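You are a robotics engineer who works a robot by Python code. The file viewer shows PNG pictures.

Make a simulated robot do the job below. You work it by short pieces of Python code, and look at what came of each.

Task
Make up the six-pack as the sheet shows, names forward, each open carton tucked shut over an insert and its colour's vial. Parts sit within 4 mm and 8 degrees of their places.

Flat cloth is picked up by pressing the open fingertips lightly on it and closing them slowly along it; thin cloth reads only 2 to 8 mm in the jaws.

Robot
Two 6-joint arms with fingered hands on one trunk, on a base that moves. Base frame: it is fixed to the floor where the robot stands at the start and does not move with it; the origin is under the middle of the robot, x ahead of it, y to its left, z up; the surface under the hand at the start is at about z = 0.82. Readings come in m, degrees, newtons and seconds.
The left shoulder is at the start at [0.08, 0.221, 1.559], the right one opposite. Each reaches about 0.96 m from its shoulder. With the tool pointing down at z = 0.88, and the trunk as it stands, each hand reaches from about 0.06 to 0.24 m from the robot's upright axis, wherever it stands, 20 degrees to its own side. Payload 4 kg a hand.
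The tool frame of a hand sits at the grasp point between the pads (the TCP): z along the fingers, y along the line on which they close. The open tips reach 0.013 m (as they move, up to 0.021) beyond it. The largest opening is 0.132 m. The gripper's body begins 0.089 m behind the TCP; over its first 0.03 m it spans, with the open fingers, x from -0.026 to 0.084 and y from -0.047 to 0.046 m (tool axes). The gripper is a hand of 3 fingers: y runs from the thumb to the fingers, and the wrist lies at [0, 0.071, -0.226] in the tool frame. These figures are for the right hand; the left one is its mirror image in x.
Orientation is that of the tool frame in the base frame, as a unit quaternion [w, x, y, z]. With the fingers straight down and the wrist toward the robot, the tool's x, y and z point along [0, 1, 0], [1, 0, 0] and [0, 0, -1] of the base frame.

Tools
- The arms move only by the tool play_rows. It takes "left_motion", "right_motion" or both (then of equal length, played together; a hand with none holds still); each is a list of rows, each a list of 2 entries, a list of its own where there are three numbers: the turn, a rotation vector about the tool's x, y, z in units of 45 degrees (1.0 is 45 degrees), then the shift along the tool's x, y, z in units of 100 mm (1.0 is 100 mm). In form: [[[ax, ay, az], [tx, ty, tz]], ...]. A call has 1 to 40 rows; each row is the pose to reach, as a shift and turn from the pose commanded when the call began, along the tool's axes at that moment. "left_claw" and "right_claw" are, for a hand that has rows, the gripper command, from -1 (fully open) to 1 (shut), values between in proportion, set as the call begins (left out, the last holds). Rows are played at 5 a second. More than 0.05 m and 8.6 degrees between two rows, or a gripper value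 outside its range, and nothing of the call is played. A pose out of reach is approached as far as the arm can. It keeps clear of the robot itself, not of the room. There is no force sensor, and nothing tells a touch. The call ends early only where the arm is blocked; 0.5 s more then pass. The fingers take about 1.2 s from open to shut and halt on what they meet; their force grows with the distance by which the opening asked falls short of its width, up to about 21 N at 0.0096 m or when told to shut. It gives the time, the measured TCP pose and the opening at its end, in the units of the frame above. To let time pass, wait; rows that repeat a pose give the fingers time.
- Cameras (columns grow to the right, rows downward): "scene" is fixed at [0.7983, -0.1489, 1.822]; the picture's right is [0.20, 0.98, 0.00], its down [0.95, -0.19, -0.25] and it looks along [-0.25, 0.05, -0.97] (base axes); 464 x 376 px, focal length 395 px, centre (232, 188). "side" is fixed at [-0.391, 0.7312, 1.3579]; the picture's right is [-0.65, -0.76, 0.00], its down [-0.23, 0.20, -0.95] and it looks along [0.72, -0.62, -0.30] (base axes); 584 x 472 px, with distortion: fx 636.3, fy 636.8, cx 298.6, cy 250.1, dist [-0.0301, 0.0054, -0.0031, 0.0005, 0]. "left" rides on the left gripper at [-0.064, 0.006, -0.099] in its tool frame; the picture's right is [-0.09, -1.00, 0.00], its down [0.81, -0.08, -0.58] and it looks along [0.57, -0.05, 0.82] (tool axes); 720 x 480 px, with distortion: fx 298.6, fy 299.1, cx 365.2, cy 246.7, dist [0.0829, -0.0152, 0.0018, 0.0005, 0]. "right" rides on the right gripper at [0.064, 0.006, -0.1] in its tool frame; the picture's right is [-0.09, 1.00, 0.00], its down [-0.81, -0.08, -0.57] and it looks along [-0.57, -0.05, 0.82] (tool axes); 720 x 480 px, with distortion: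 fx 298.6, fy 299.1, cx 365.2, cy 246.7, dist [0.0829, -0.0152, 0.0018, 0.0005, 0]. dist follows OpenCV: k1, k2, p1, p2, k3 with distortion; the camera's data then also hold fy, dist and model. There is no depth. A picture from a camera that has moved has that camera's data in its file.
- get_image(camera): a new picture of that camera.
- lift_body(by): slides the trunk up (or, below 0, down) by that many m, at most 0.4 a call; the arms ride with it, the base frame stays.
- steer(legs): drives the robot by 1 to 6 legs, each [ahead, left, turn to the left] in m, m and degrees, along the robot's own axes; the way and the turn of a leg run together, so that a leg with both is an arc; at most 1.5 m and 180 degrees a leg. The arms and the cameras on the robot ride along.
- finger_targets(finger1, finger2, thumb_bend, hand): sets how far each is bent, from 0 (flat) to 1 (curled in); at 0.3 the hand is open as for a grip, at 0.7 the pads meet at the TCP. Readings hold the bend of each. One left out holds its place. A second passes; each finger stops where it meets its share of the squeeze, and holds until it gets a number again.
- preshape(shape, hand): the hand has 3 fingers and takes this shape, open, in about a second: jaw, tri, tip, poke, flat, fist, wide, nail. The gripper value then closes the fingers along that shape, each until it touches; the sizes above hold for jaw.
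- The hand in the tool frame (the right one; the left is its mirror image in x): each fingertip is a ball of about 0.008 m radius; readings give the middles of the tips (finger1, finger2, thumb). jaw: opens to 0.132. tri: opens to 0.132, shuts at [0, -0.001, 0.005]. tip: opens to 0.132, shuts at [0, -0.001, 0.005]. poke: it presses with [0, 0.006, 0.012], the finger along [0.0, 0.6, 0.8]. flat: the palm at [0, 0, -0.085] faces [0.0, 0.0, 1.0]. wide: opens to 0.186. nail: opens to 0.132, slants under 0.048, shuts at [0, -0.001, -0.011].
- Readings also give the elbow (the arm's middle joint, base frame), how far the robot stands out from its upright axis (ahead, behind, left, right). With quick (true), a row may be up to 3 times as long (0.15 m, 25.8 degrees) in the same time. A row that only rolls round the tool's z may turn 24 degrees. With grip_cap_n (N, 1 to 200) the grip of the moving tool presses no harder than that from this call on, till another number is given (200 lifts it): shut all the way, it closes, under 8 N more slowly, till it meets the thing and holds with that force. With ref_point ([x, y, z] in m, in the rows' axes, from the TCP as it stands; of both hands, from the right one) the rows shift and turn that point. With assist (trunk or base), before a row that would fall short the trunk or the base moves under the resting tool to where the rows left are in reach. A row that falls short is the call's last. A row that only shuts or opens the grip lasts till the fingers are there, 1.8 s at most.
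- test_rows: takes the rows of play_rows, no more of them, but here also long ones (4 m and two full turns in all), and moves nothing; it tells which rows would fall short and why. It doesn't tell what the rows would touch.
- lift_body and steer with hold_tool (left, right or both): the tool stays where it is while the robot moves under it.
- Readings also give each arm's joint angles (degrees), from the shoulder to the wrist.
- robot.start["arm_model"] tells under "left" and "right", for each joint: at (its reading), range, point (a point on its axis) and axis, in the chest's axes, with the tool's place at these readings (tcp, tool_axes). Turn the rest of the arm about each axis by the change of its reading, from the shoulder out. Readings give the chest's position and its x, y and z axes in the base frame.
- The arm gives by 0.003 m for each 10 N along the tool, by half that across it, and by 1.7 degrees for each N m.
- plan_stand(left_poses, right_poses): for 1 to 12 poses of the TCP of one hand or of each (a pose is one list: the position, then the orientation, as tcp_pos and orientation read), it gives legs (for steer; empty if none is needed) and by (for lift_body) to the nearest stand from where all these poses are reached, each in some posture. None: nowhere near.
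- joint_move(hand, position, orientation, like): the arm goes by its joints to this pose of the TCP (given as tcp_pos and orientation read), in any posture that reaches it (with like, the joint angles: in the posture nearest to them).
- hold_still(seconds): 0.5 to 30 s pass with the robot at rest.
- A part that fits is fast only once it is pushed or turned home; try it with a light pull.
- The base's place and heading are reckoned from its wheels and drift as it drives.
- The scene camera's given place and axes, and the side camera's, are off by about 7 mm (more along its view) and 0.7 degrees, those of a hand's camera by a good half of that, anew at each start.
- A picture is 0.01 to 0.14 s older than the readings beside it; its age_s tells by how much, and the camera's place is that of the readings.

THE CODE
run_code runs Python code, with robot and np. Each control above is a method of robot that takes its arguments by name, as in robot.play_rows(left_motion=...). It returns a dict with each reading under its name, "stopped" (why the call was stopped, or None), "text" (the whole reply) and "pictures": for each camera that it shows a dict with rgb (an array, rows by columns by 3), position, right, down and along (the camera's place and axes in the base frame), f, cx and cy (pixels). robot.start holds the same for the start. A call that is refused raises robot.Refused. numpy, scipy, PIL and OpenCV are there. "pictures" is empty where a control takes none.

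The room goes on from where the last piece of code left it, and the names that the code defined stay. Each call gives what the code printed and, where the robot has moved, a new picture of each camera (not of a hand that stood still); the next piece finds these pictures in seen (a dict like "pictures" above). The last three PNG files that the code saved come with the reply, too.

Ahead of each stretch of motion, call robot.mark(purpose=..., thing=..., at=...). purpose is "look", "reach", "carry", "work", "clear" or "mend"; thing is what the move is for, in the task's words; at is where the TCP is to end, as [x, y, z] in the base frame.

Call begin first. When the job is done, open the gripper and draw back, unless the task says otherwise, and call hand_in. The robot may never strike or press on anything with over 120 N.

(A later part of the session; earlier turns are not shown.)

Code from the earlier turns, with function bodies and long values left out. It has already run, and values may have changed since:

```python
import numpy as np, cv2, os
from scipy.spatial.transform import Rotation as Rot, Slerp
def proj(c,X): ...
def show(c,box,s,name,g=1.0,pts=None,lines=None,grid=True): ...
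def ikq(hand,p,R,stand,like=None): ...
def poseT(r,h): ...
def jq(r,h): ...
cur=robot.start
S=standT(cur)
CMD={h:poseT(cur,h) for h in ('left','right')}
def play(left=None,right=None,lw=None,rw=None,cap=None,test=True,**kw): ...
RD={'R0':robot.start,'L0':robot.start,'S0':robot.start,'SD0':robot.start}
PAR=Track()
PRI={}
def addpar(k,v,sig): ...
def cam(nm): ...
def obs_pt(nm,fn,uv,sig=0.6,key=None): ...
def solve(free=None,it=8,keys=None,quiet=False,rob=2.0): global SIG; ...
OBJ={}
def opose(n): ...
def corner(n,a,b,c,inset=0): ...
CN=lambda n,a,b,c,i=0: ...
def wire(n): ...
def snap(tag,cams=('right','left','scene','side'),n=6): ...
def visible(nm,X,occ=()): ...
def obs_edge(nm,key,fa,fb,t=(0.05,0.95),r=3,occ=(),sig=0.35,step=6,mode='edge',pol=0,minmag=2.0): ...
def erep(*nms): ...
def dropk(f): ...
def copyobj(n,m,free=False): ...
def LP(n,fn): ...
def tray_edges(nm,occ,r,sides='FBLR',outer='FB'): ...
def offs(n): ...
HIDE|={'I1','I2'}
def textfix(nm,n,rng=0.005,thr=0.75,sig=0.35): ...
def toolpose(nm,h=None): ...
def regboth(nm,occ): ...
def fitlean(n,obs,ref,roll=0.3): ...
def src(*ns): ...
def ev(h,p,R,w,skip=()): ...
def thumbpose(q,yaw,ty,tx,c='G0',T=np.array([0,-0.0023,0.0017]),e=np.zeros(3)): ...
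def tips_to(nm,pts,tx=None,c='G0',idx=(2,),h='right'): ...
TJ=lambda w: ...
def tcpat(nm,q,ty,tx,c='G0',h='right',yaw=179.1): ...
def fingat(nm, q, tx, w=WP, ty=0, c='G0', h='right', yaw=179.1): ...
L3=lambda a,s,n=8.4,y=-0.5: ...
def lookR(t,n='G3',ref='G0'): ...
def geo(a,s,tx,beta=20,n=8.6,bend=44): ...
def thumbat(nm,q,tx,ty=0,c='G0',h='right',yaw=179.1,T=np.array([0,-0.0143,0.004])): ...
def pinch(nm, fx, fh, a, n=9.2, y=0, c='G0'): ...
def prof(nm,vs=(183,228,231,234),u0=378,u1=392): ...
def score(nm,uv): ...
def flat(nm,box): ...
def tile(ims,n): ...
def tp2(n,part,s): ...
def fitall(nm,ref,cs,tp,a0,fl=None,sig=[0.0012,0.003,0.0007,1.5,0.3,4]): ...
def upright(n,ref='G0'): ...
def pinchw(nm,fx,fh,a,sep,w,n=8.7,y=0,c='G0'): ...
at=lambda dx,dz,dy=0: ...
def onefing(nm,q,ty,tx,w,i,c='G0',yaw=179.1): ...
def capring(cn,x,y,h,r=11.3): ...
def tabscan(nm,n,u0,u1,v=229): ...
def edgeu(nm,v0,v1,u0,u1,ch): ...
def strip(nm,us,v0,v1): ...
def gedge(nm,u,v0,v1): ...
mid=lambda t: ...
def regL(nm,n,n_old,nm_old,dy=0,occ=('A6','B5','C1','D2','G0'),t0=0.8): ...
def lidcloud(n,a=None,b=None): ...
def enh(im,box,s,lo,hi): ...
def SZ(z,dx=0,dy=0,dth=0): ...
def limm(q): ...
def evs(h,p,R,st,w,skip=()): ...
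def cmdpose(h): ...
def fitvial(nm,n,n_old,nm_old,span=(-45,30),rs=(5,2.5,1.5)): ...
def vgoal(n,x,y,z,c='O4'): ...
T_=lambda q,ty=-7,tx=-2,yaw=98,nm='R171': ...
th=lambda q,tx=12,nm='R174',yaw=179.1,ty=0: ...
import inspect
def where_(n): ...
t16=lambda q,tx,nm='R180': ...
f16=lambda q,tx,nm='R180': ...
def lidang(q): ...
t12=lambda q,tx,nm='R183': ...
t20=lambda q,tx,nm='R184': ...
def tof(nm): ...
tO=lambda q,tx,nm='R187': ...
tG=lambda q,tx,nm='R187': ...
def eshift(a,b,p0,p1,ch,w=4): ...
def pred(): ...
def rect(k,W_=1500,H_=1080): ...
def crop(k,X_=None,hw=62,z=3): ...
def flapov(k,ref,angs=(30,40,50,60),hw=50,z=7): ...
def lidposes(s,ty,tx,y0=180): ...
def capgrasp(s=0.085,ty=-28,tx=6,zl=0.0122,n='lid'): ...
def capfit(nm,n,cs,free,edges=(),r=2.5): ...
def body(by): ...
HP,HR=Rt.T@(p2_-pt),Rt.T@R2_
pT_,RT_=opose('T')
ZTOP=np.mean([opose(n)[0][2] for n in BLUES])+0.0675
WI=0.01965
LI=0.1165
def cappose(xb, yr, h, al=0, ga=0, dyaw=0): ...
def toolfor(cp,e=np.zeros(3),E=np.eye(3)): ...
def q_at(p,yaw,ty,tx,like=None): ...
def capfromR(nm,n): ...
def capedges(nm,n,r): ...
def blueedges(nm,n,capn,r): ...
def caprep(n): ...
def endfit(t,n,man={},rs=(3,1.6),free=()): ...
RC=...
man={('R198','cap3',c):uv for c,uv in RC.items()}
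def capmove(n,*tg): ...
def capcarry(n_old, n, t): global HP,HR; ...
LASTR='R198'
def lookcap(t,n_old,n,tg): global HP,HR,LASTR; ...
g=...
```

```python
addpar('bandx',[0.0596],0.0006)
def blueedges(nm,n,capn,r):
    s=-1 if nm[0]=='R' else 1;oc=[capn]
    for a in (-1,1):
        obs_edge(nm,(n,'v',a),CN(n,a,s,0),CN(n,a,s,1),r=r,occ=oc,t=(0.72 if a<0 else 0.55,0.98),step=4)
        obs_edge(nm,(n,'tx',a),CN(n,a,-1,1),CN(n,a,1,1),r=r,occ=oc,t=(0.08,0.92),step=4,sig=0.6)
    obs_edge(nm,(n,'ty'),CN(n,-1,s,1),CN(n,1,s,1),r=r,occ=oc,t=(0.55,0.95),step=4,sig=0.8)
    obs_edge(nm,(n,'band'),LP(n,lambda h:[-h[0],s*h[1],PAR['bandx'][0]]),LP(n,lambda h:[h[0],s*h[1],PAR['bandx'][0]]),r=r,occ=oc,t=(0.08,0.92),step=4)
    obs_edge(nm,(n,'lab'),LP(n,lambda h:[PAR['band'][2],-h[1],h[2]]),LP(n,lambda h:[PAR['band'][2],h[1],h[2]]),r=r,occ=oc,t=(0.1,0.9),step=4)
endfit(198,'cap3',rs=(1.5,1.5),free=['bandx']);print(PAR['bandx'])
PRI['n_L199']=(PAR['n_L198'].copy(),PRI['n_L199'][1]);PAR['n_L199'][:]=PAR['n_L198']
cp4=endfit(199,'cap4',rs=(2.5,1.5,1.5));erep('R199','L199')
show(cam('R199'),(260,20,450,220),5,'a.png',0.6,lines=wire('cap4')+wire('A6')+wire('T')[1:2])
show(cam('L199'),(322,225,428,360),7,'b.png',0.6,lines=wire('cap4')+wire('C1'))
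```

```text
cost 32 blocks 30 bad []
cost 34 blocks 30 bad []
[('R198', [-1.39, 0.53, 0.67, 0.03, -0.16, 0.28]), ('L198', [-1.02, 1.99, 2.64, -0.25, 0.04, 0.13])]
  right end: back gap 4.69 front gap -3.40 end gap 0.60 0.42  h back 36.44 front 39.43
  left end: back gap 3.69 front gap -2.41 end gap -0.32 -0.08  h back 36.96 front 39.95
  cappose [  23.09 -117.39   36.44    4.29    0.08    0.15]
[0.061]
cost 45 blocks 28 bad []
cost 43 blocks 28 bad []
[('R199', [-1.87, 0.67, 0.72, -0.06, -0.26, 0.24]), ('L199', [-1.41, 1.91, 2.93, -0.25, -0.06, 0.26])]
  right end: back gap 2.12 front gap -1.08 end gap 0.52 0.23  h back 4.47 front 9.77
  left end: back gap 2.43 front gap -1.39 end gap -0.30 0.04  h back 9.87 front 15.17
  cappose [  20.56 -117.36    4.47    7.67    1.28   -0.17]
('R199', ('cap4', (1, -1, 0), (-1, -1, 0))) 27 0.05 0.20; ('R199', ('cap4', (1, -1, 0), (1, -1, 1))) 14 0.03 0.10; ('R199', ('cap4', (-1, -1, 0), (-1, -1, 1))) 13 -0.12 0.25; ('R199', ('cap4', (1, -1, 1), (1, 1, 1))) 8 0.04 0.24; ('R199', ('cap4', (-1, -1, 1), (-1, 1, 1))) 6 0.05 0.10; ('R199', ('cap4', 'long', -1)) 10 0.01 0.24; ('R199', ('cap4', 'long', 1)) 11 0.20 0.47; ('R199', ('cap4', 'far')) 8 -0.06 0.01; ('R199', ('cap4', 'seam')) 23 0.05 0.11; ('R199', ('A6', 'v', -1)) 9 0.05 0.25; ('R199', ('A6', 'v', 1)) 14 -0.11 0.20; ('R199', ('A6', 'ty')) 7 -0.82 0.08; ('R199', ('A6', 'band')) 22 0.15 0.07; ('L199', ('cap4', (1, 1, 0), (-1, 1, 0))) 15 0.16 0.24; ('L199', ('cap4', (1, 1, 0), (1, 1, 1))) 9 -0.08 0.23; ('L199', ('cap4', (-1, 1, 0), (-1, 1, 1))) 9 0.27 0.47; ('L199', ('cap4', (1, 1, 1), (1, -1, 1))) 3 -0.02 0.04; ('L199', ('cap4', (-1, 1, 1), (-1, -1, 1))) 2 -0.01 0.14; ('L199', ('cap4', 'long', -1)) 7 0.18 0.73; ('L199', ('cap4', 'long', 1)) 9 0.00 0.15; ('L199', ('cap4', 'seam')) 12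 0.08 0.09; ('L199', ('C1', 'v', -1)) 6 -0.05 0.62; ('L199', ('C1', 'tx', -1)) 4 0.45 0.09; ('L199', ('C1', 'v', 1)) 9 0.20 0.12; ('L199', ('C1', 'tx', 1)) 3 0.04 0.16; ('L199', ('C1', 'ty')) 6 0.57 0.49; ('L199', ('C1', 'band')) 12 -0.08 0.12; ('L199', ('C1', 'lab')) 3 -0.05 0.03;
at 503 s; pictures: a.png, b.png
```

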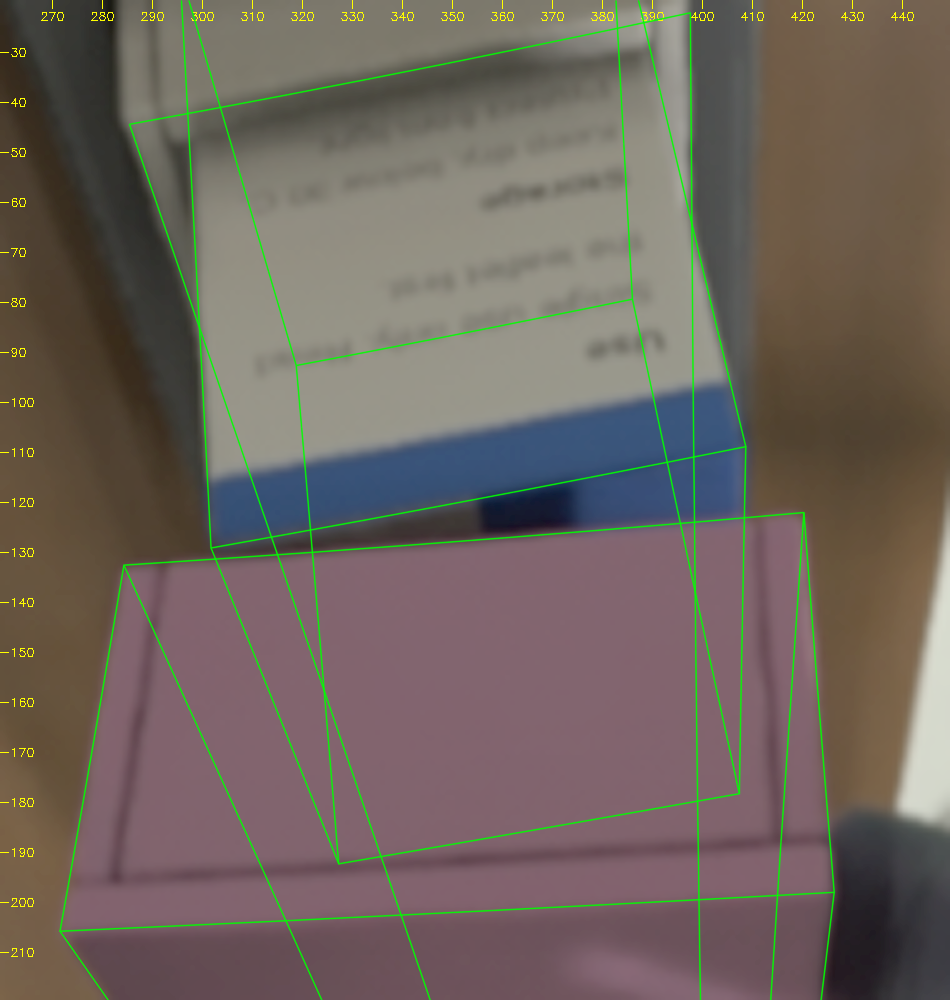

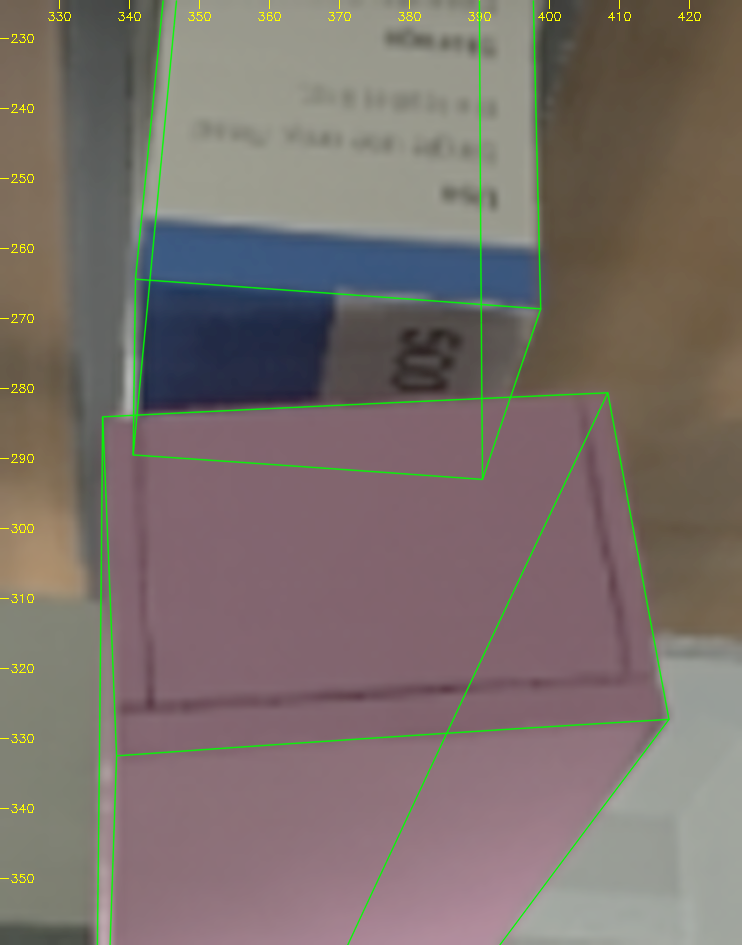

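```python
g=capmove('cap4',(21.8,-120.0,3.2,7.7,1.3,-0.1),(22,-120.3,0.5,7.7,1.3,-0.1),(22,-120.3,-3.0,7.7,1.3,-0.1))
play(right=g)
def look2(t,n_old,n,rs=(3,1.6,1.5)):
    prev=LASTR;lookcap(t,n_old,n,None);Ln='L%d'%t;PRI['n_'+Ln]=(PAR['n_L'+prev[1:]].copy(),PRI['n_'+Ln][1]);o=endfit(t,n,rs=rs)
    show(cam('R%d'%t),(260,20,450,220),5,'a.png',0.6,lines=wire(n)[:1]+wire('A6'))
    show(cam(Ln),(322,215,428,350),7,'b.png',0.6,lines=wire(n)[:1]+wire('C1'));return o
cp5=look2(200,'cap4','cap5')
```

```text
t 504.2 stopped None stand [  0.0668  -0.2351 -23.8      1.5266]
  left [ 0.3547 -0.1773  0.9169] err mm [-1.3  0.7  1.9] deg [ 0.3  -0.04 -0.14] w 0.0841 q [   0.9  -48.9  123.8    2.4  -30.2 -151.6]
  right [ 0.356  -0.457   0.9218] err mm [1.1 2.9 2.6] deg [ 0.36  0.05 -0.22] w 0.0422 q [ -2.7 -18.1 108.2  37.6 -63.6 164.8]
cost 46 blocks 24 bad []
[('R200', [-1.61, 0.82, -0.65, -0.05, -0.22, 0.16]), ('L200', [-1.6, 2.07, 3.66, -0.29, -0.13, 0.27])]
  right end: back gap 3.17 front gap -2.11 end gap 3.42 3.17  h back -3.51 front 1.67
  left end: back gap 3.32 front gap -2.27 end gap -3.22 -2.91  h back 2.21 front 7.39
  cappose [  21.64 -120.26   -3.51    7.5     1.36   -0.13]
at 504 s; pictures: scene, right, side, a.png, b.png
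```

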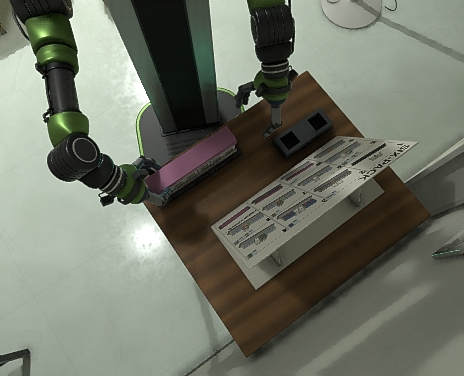

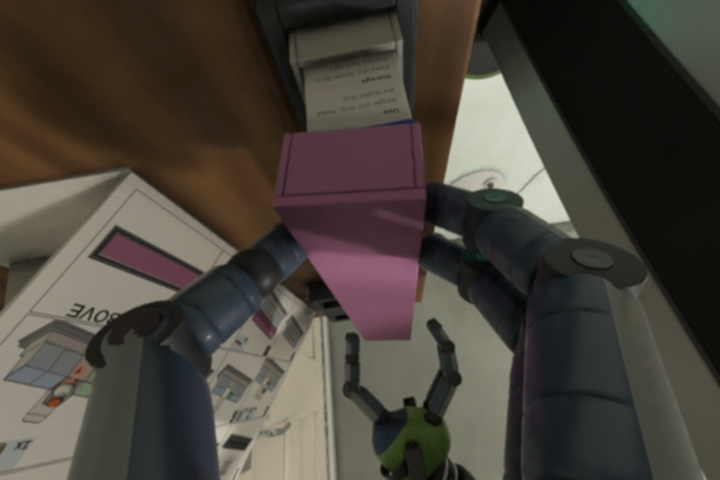

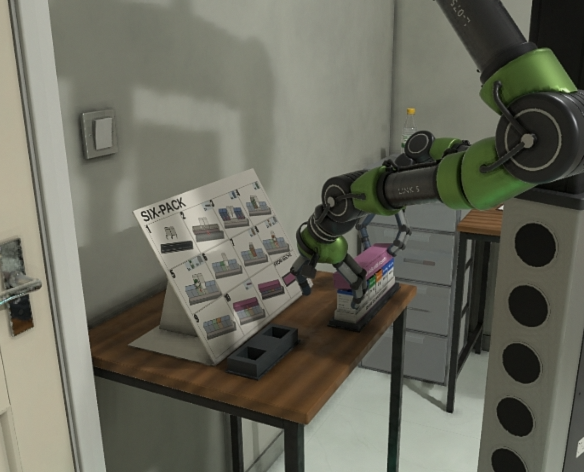

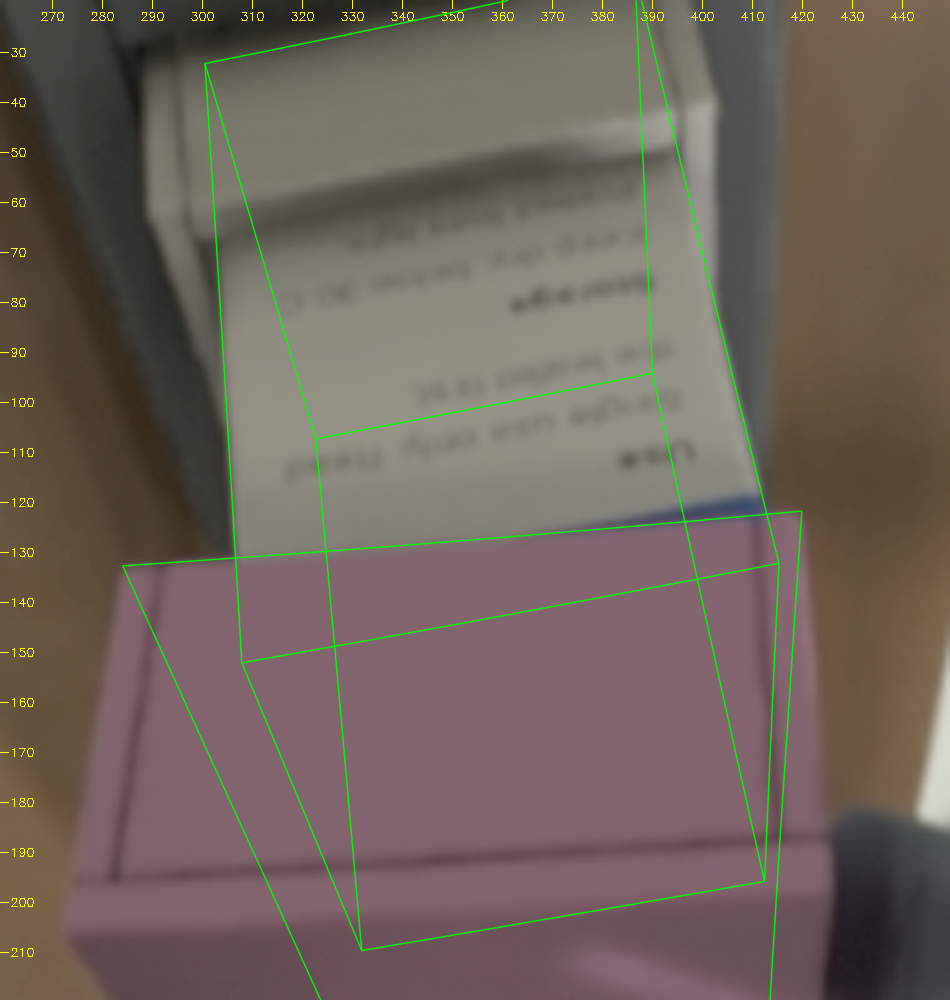

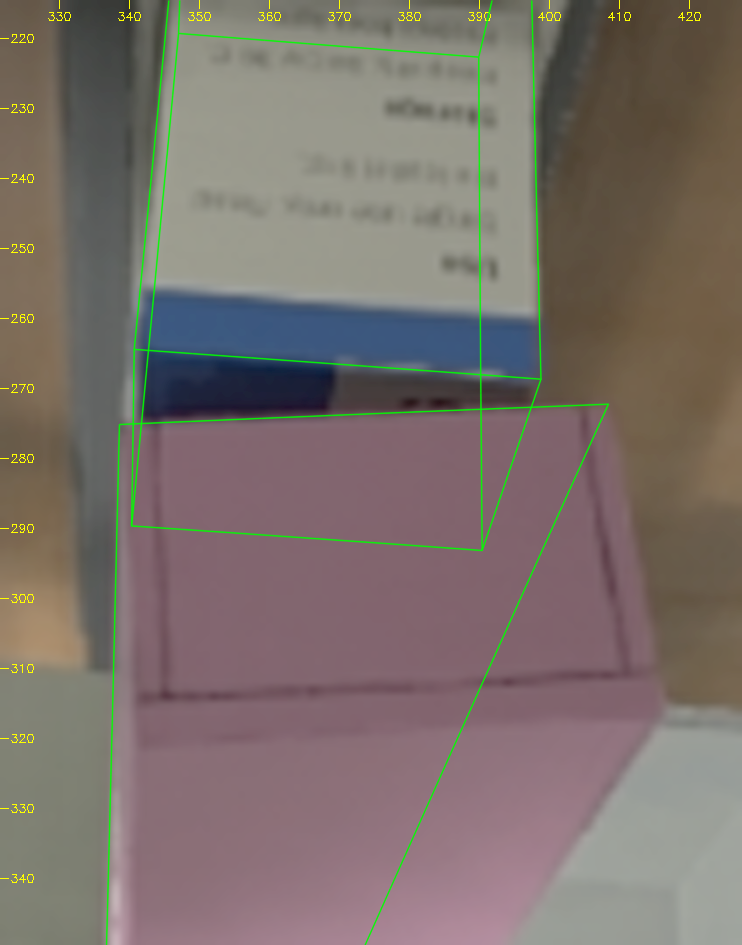

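```python
def endtray(nm,n,r,capn):
    s=-1 if nm[0]=='R' else 1;b='A6' if s<0 else 'C1';t=(0.0,0.07)
    obs_edge(nm,(n,'e0'),CN(n,1,s,0),CN(n,-1,s,0),t=(0.15,0.85),r=r,step=5) if False else None
    for a in (-1,1): obs_edge(nm,(n,'v',a),CN(n,a,s,0),CN(n,a,s,1),t=(0.35,0.95),r=r,step=4)
    obs_edge(nm,(n,'in'),LP(n,lambda h:[-0.018,s*(h[1]-0.0029),h[2]]),LP(n,lambda h:[0.018,s*(h[1]-0.0029),h[2]]),r=r,step=5)
    obs_edge(nm,(n,'l',1),CN(n,1,s,1),CN(n,1,-s,1),t=(0.01,0.12),r=r,step=4,occ=[b])
copyobj('TR','T');HIDE.add('TR');PRI['o_TR'][1][:]=[0.002,0.002,0.002,0.3,0.3,0.5]
for r_ in (3,2):
    endtray('R200','TR',r_,'cap5');endtray('R199','TR',r_,'cap4');solve(free=['o_TR'],keys=lambda k:k[0] in('R199','R200') and k[1][0]=='TR',quiet=r_>2)
print((offs('TR')*1000).round(2));erep('R200')
g=capmove('cap5',(21.6,-118,-3.5,7.5,1.36,-0.1),(21.5,-116,-3.4,7.5,1.36,-0.1),(21.4,-114.6,-3.3,7.5,1.36,-0.1))
play(right=g)
def endfit(t,n,man={},rs=(3,1.6),free=(),blue=True):
    Rn,Ln='R%d'%t,'L%d'%t;dropk(lambda k:k[0] in (Rn,Ln))
    PRI['n_'+Rn][1][:]=[0.002,0.002,0.002,0.2,0.2,0.2];PRI['n_'+Ln][1][:]=[0.0006,0.0006,0.0006,0.1,0.1,0.1]
    PRI['o_'+n][1][:]=[0.006,0.006,0.006,1.5,1.5,1.5]
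    fr=['n_'+Rn,'n_'+Ln,'o_'+n]+list(free);ks=lambda k:k[0] in (Rn,Ln)
    for r in rs:
        for nm in (Rn,Ln): capedges(nm,n,r)
        endtray(Rn,'TR',r,n)
        if blue: blueedges(Ln,'C1',n,r)
        solve(free=fr,keys=ks,quiet=r!=rs[-1])
    print([(nm,(PAR['n_'+nm]*[1e3,1e3,1e3,1,1,1]).round(2).tolist()) for nm in (Rn,Ln)]);return caprep(n)
cp6=look2(201,'cap5','cap6')
```

```text
cost 31 blocks 8 bad []
[ 0.43 -1.02  0.55]
('R200', ('cap5', (1, -1, 0), (-1, -1, 0))) 27 0.00 0.53; ('R200', ('cap5', (1, -1, 0), (1, -1, 1))) 14 0.02 0.09; ('R200', ('cap5', (-1, -1, 0), (-1, -1, 1))) 13 -0.07 0.22; ('R200', ('cap5', (1, -1, 1), (1, 1, 1))) 8 0.00 0.30; ('R200', ('cap5', (-1, -1, 1), (-1, 1, 1))) 6 0.03 0.06; ('R200', ('cap5', 'long', -1)) 10 0.03 0.24; ('R200', ('cap5', 'long', 1)) 11 0.06 0.24; ('R200', ('cap5', 'far')) 8 -0.02 0.16; ('R200', ('cap5', 'seam')) 23 0.03 0.11; ('R200', ('A6', 'v', -1)) 7 0.04 0.08; ('R200', ('A6', 'v', 1)) 9 -0.07 0.10; ('R200', ('TR', 'v', -1)) 7 -0.00 0.07; ('R200', ('TR', 'v', 1)) 7 0.27 0.14; ('R200', ('TR', 'in')) 16 -0.50 1.06; ('R200', ('TR', 'l', 1)) 7 -0.31 0.17; 
t 505.1 stopped None stand [  0.0668  -0.2351 -23.8      1.5266]
  left [ 0.3547 -0.1773  0.9168] err mm [-1.3  0.7  1.8] deg [ 0.3  -0.04 -0.14] w 0.0841 q [   0.9  -48.9  123.8    2.4  -30.2 -151.6]
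  right [ 0.355  -0.4516  0.9227] err mm [0.4 2.5 3.4] deg [ 0.41  0.12 -0.25] w 0.0422 q [ -3.8 -18.4 108.5  37.2 -62.9 165.7]
cost 63 blocks 24 bad [(('L201', ('cap6', (-1, 1, 1), (-1, -1, 1))), array([-2.3, -2. ]))]
[('R201', [-0.57, 0.76, -1.99, 0.01, -0.13, 0.14]), ('L201', [-1.58, 2.24, 3.52, -0.33, -0.13, 0.28])]
  right end: back gap 1.87 front gap -0.81 end gap 2.78 2.37  h back -2.25 front 2.89
  left end: back gap 2.78 front gap -1.72 end gap -2.55 -2.09  h back 2.16 front 7.30
  cappose [  20.34 -119.62   -2.25    7.45    1.03   -0.32]
at 505 s; pictures: scene, right, side, a.png, b.png
```

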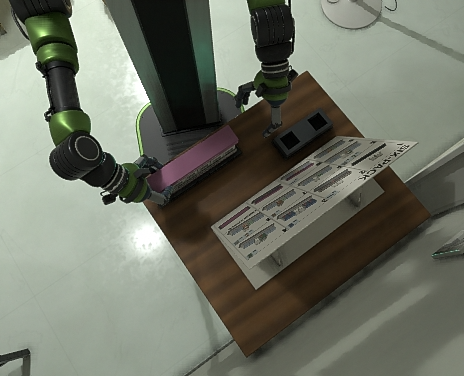

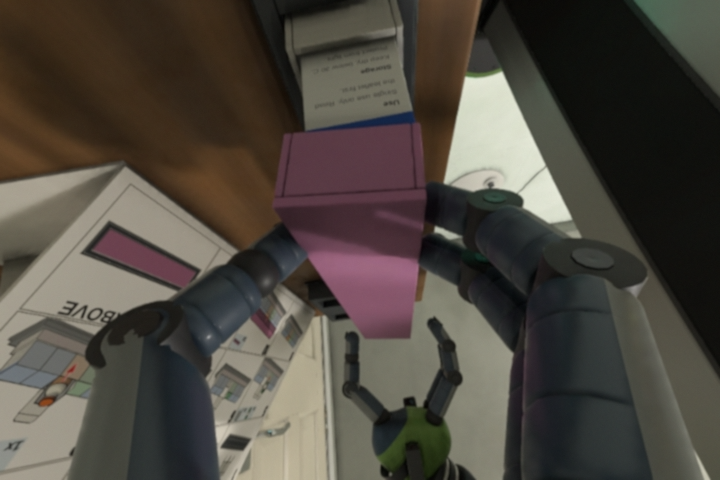

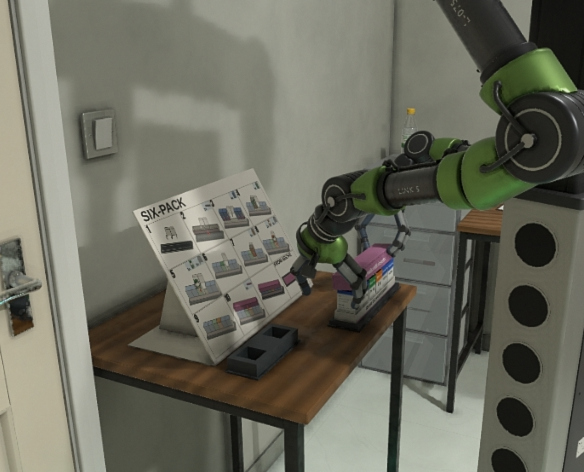

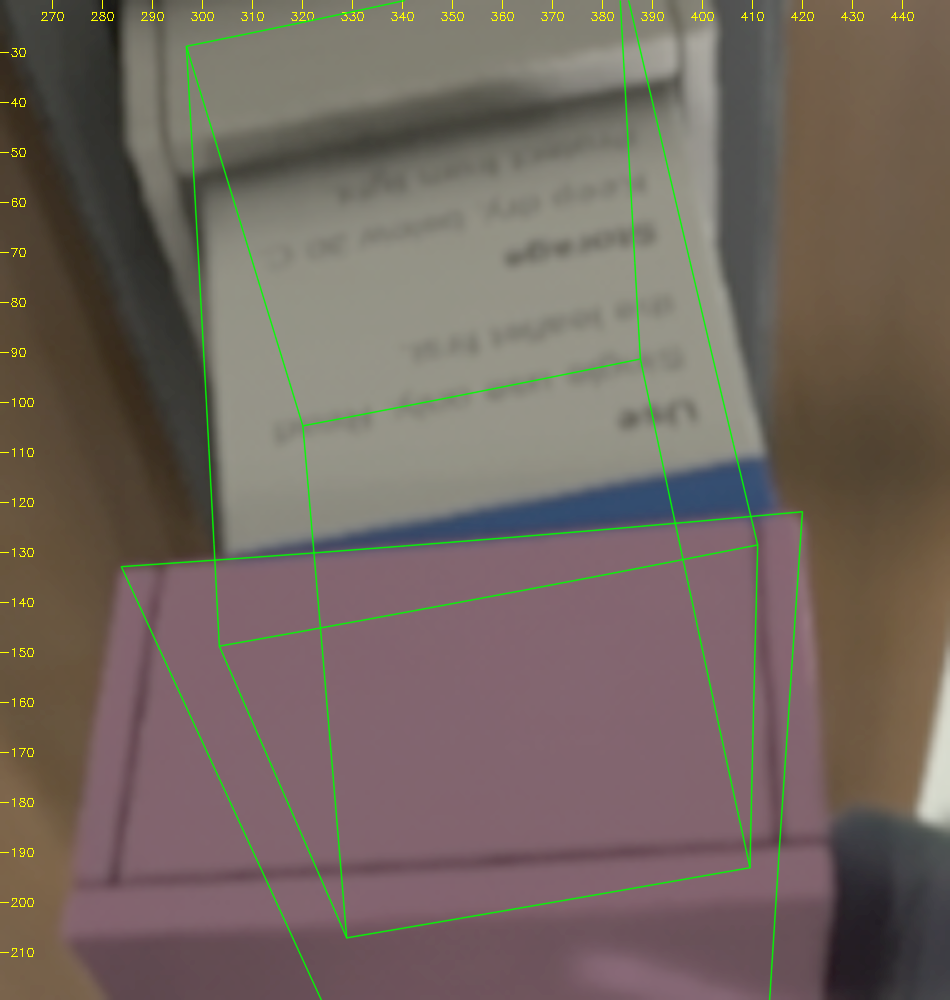

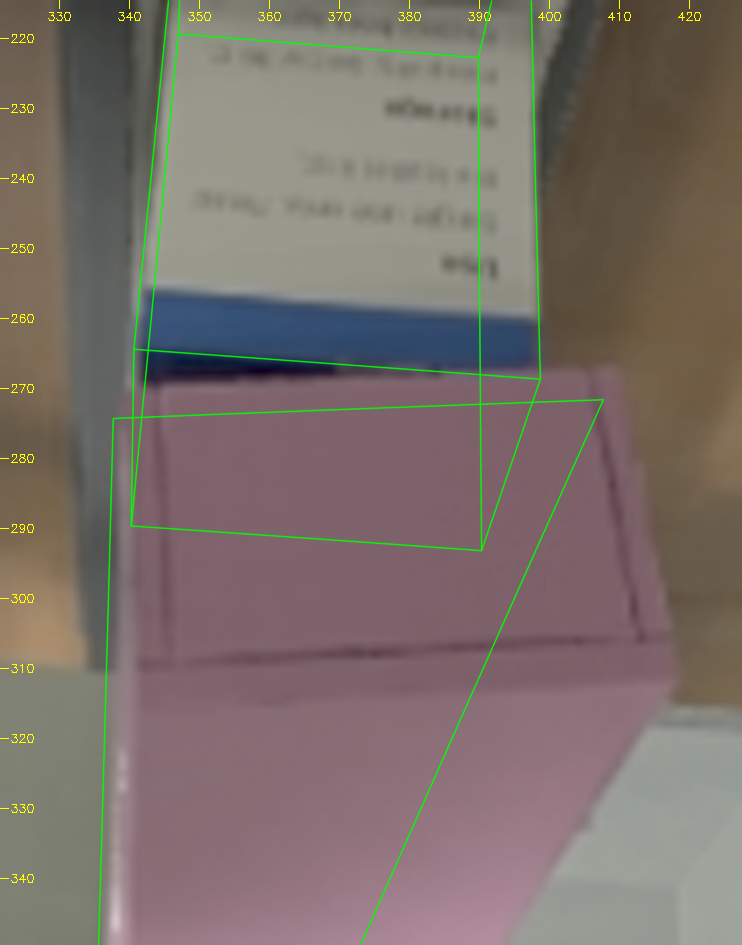

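```python
show(cam('R201'),(270,0,430,140),6.5,'a.png',0.55)
show(cam('L201'),(325,245,425,325),10,'b.png',0.6)
show(cam('R201'),(345,300,425,350),10,'c.png',0.6)
print(PAR['n_R200'],PRI['n_R201'],PRI['o_cap6'],PAR['o_cap5'],PAR['o_cap6'])
```

```text
[-0.0016  0.0008 -0.0006 -0.0496 -0.218   0.1644] (array([0., 0., 0., 0., 0., 0.]), array([0.002, 0.002, 0.002, 0.2  , 0.2  , 0.2  ])) (array([ 0.3539, -0.3667,  0.0782, -1.1553,  1.4827,  7.5643]), array([0.006, 0.006, 0.006, 1.5  , 1.5  , 1.5  ])) [ 0.354  -0.3686  0.0778 -1.0351  1.4066  7.5658] [ 0.3531 -0.3679  0.0784 -1.2205  1.083   7.5158]
at 505 s; pictures: a.png, b.png, c.png
```

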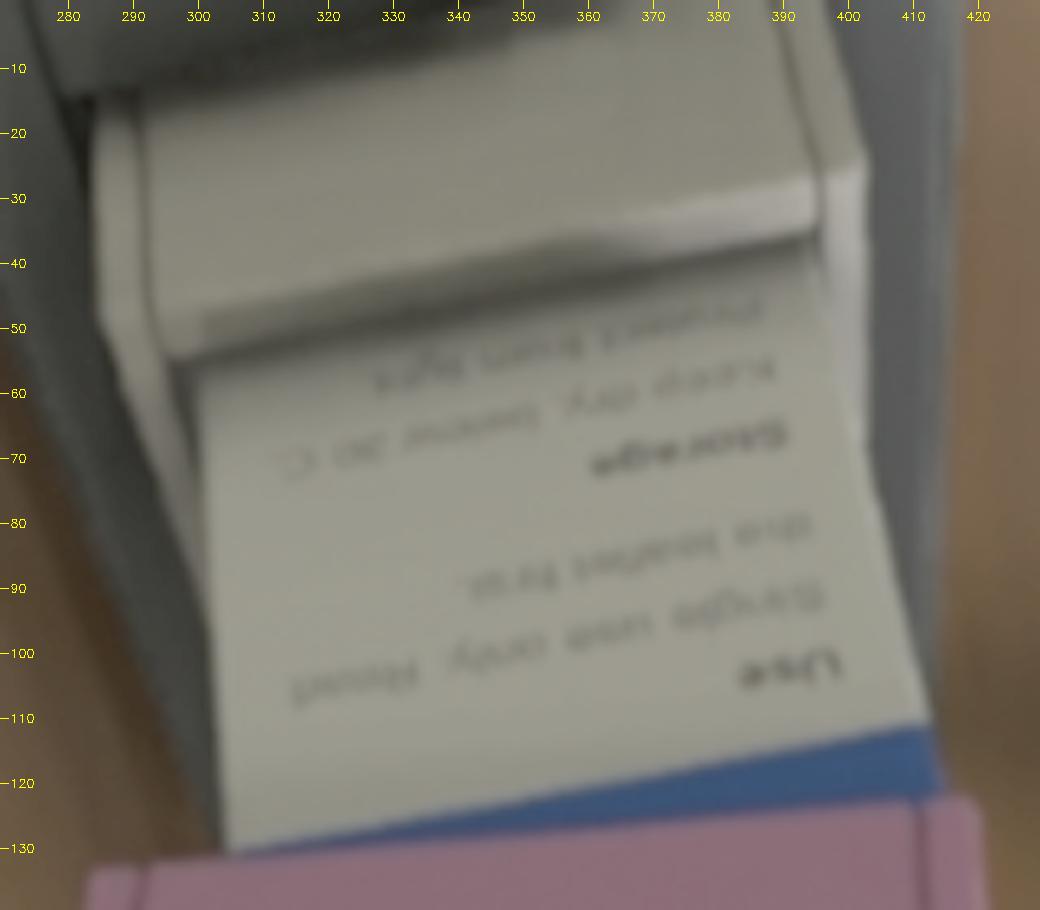

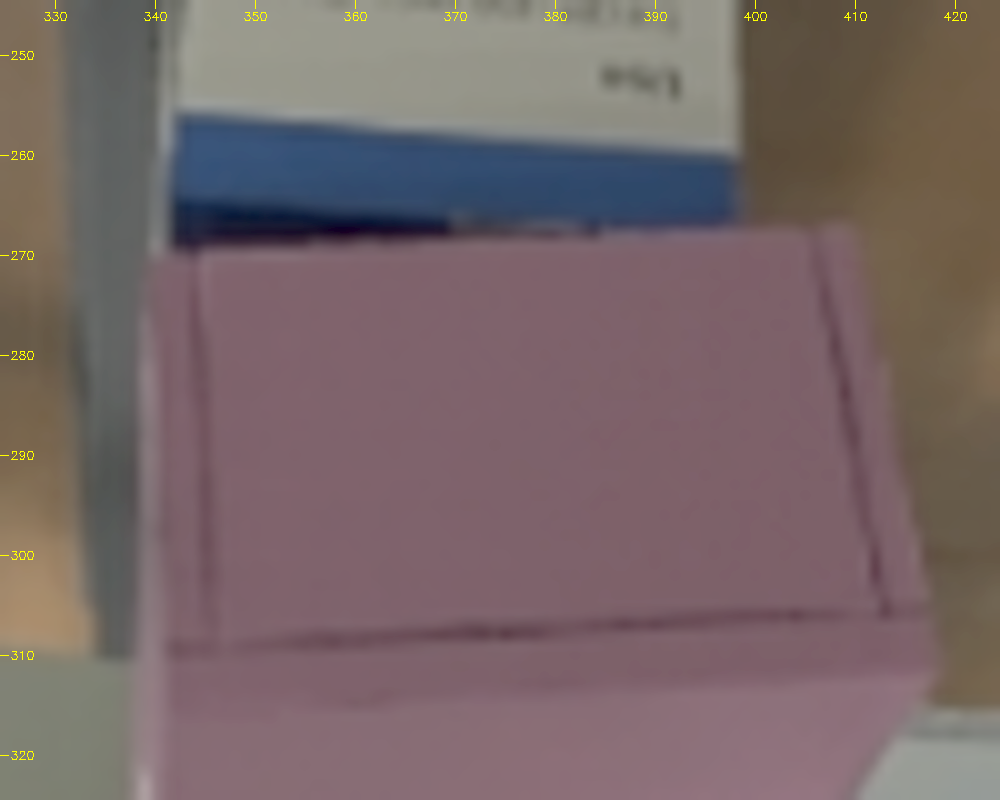

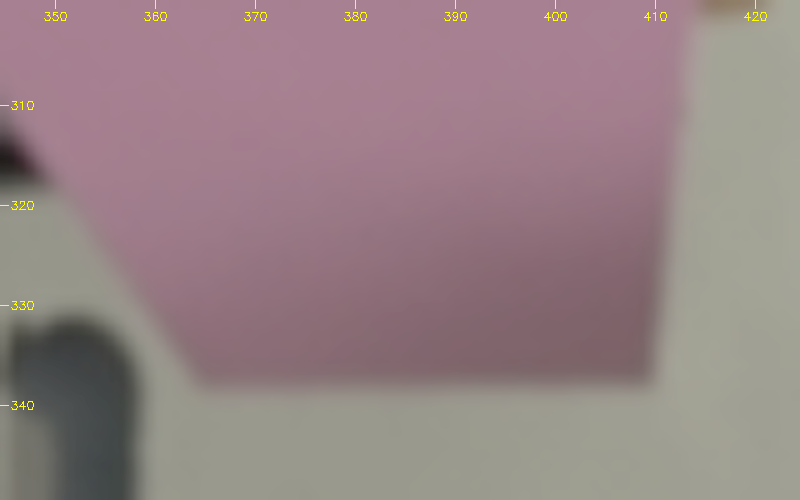

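```python
print(toolpose('R200')[0],toolpose('R201')[0],poseT(RD['R200'],'right')[0],poseT(RD['R201'],'right')[0])
def seed(t,n,man):
    ks=[]
    for (nm,o,c),uv in man.items(): obs_pt(nm,CN(o,*c),uv,0.6,key=(nm,o,c));ks.append((nm,o,c))
    solve(free=['n_R%d'%t,'o_'+n],keys=lambda k:k in ks);caprep(n)
RC.update({(1,1,1):(363.7,338.2),(-1,1,1):(410,338),(1,-1,0):(283.5,133.3),(-1,-1,0):(420.3,122)})
man={('R201','cap6',c):uv for c,uv in RC.items()}
man.update({('L201','cap6',(-1,1,0)):(339.3,270),('L201','cap6',(1,1,0)):(409.7,267),('L201','cap6',(1,1,1)):(418.7,311.5),('L201','cap6',(-1,1,1)):(341,315.8),('R201','TR',(1,-1,1)):(284.7,48.5),('R201','TR',(-1,-1,1)):(402.7,24.5)})
PAR['n_L201'][:]=PAR['n_L200']
print(proj(cam('R200'),[corner('TR',1,-1,1),corner('TR',-1,-1,1)]))
seed(201,'cap6',man)
cp6=endfit(201,'cap6',rs=(1.5,1.3));erep('R201','L201')
show(cam('R201'),(260,0,450,220),4.6,'a.png',0.6,lines=wire('cap6')[:1]+wire('A6')+wire('TR')[1:2])
show(cam('L201'),(322,215,428,350),7,'b.png',0.6,lines=wire('cap6')+wire('C1'))
```

```text
[ 0.3555 -0.4564  0.9216] [ 0.3543 -0.4556  0.9227] [ 0.356  -0.457   0.9218] [ 0.355  -0.4516  0.9227]
[[289.7251  63.8872]
 [403.2346  41.6366]]
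cost 5 blocks 12 bad []
  right end: back gap 3.01 front gap -1.95 end gap -1.76 -2.11  h back -2.54 front 2.62
  left end: back gap 3.48 front gap -2.42 end gap 2.00 2.41  h back 1.29 front 6.44
  cappose [  21.45 -115.07   -2.54    7.46    0.89   -0.21]
cost 40 blocks 24 bad []
[('R201', [-1.36, 3.92, 2.1, -0.31, -0.25, 0.27]), ('L201', [-1.78, 2.12, 3.18, -0.27, -0.15, 0.27])]
  right end: back gap 3.19 front gap -2.13 end gap -1.81 -2.10  h back -1.67 front 3.49
  left end: back gap 3.22 front gap -2.17 end gap 2.06 2.41  h back 1.47 front 6.63
  cappose [  21.62 -115.03   -1.67    7.48    0.72   -0.1 ]
('R201', ('cap6', (1, -1, 0), (-1, -1, 0))) 27 0.13 0.29; ('R201', ('cap6', (1, -1, 0), (1, -1, 1))) 14 0.07 0.11; ('R201', ('cap6', (-1, -1, 0), (-1, -1, 1))) 13 -0.10 0.17; ('R201', ('cap6', (1, -1, 1), (1, 1, 1))) 7 0.00 0.31; ('R201', ('cap6', (-1, -1, 1), (-1, 1, 1))) 6 0.02 0.09; ('R201', ('cap6', 'long', -1)) 10 0.02 0.24; ('R201', ('cap6', 'long', 1)) 11 0.14 0.19; ('R201', ('cap6', 'far')) 8 -0.00 0.08; ('R201', ('cap6', 'seam')) 23 0.09 0.13; ('L201', ('cap6', (1, 1, 0), (-1, 1, 0))) 15 0.03 0.16; ('L201', ('cap6', (1, 1, 0), (1, 1, 1))) 9 -0.05 0.33; ('L201', ('cap6', (-1, 1, 0), (-1, 1, 1))) 8 0.35 0.74; ('L201', ('cap6', (1, 1, 1), (1, -1, 1))) 3 -0.06 0.10; ('L201', ('cap6', (-1, 1, 1), (-1, -1, 1))) 2 0.03 0.16; ('L201', ('cap6', 'long', -1)) 9 -0.00 0.58; ('L201', ('cap6', 'long', 1)) 10 0.06 0.20; ('L201', ('cap6', 'seam')) 12 -0.06 0.10; ('R201', ('TR', 'v', -1)) 5 0.11 0.09; ('R201', ('TR', 'v', 1)) 7 -0.20 0.16; ('R201', ('TR', 'in')) 17 0.08 0.33; ('R201', ('TR', 'l', 1)) 8 0.01 0.12; ('L201', ('C1', 'v', -1)) 6 -0.39 0.13; ('L201', ('C1', 'v', 1)) 9 0.25 0.12; ('L201', ('C1', 'band')) 12 0.04 0.12;
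at 505 s; pictures: a.png, b.png
```

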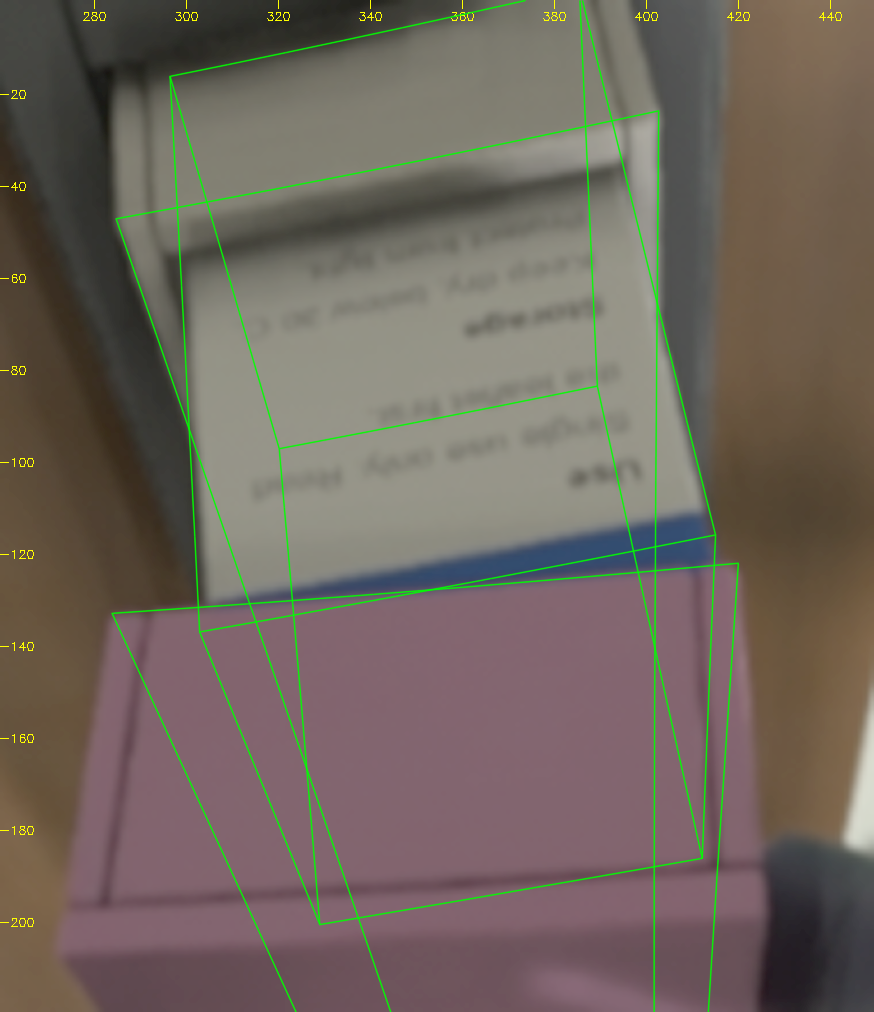

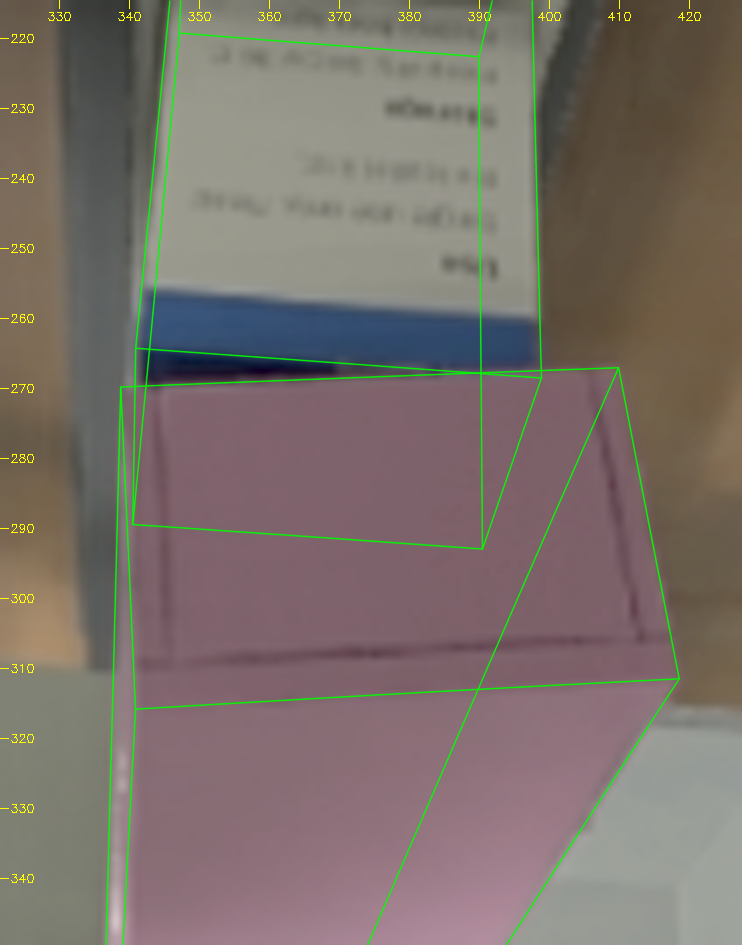

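```python
PAR['o_cap6'][2]-=0.0002
g=capmove('cap6',(21.6,-115.1,-2.6,7.5,0.3,-0.05),(21.5,-115.3,-3.4,7.5,0,0),(20,-115.4,-3.5,7.5,0,0),(18.0,-115.5,-3.5,7.4,0,0))
play(right=g)
def look3(t,n_old,n,tg):
    global LASTR
    prev=LASTR;snap(t,('right','left'),n=10);Rn,Ln='R%d'%t,'L%d'%t;LASTR=Rn
    PRI['n_'+Ln]=(PAR['n_L'+prev[1:]].copy(),PRI['n_'+Ln][1]);PAR['n_'+Ln][:]=PAR['n_L'+prev[1:]]
    p,R=cappose(*tg);e=Rot.from_matrix(R).as_euler('ZXY',degrees=True);OBJ[n]='d_cap';HIDE.add(n);addpar('o_'+n,[p[0],p[1],p[2]-PAR['zt'][0],*e],[.006,.006,.006,1.5,1.5,1.5])
    PRI['n_'+Rn][1][:]=[0.003,0.003,0.003,0.25,0.25,0.25];ks=[]
    for c,uv in RC.items(): obs_pt(Rn,CN(n,*c),uv,0.8,key=(Rn,n,c));ks.append((Rn,n,c))
    solve(free=['n_'+Rn],keys=lambda k:k in ks,quiet=True)
def shows(t,n):
    show(cam('R%d'%t),(260,0,450,220),4.6,'a.png',0.6,lines=wire(n)[:1]+wire('TR')[1:2])
    show(cam('L%d'%t),(322,205,428,340),7,'b.png',0.6,lines=wire(n)[:2]+wire('C1')[1:2])
look3(202,'cap6','cap7',(18.0,-115.5,-3.5,7.4,0,0));shows(202,'cap7');show(cam('R202'),(345,300,425,350),8,'c.png',0.6)
```

```text
t 506.2 stopped None stand [  0.0668  -0.2351 -23.8      1.5266]
  left [ 0.3547 -0.1773  0.9168] err mm [-1.3  0.7  1.8] deg [ 0.3  -0.04 -0.14] w 0.0841 q [   0.9  -48.9  123.8    2.4  -30.2 -151.6]
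  right [ 0.351  -0.4522  0.9215] err mm [0.3 2.  4.2] deg [ 0.31  0.1  -0.24] w 0.0422 q [ -4.1 -19.2 109.   36.6 -62.2 165.5]
at 506 s; pictures: scene, right, side, a.png, b.png, c.png
```

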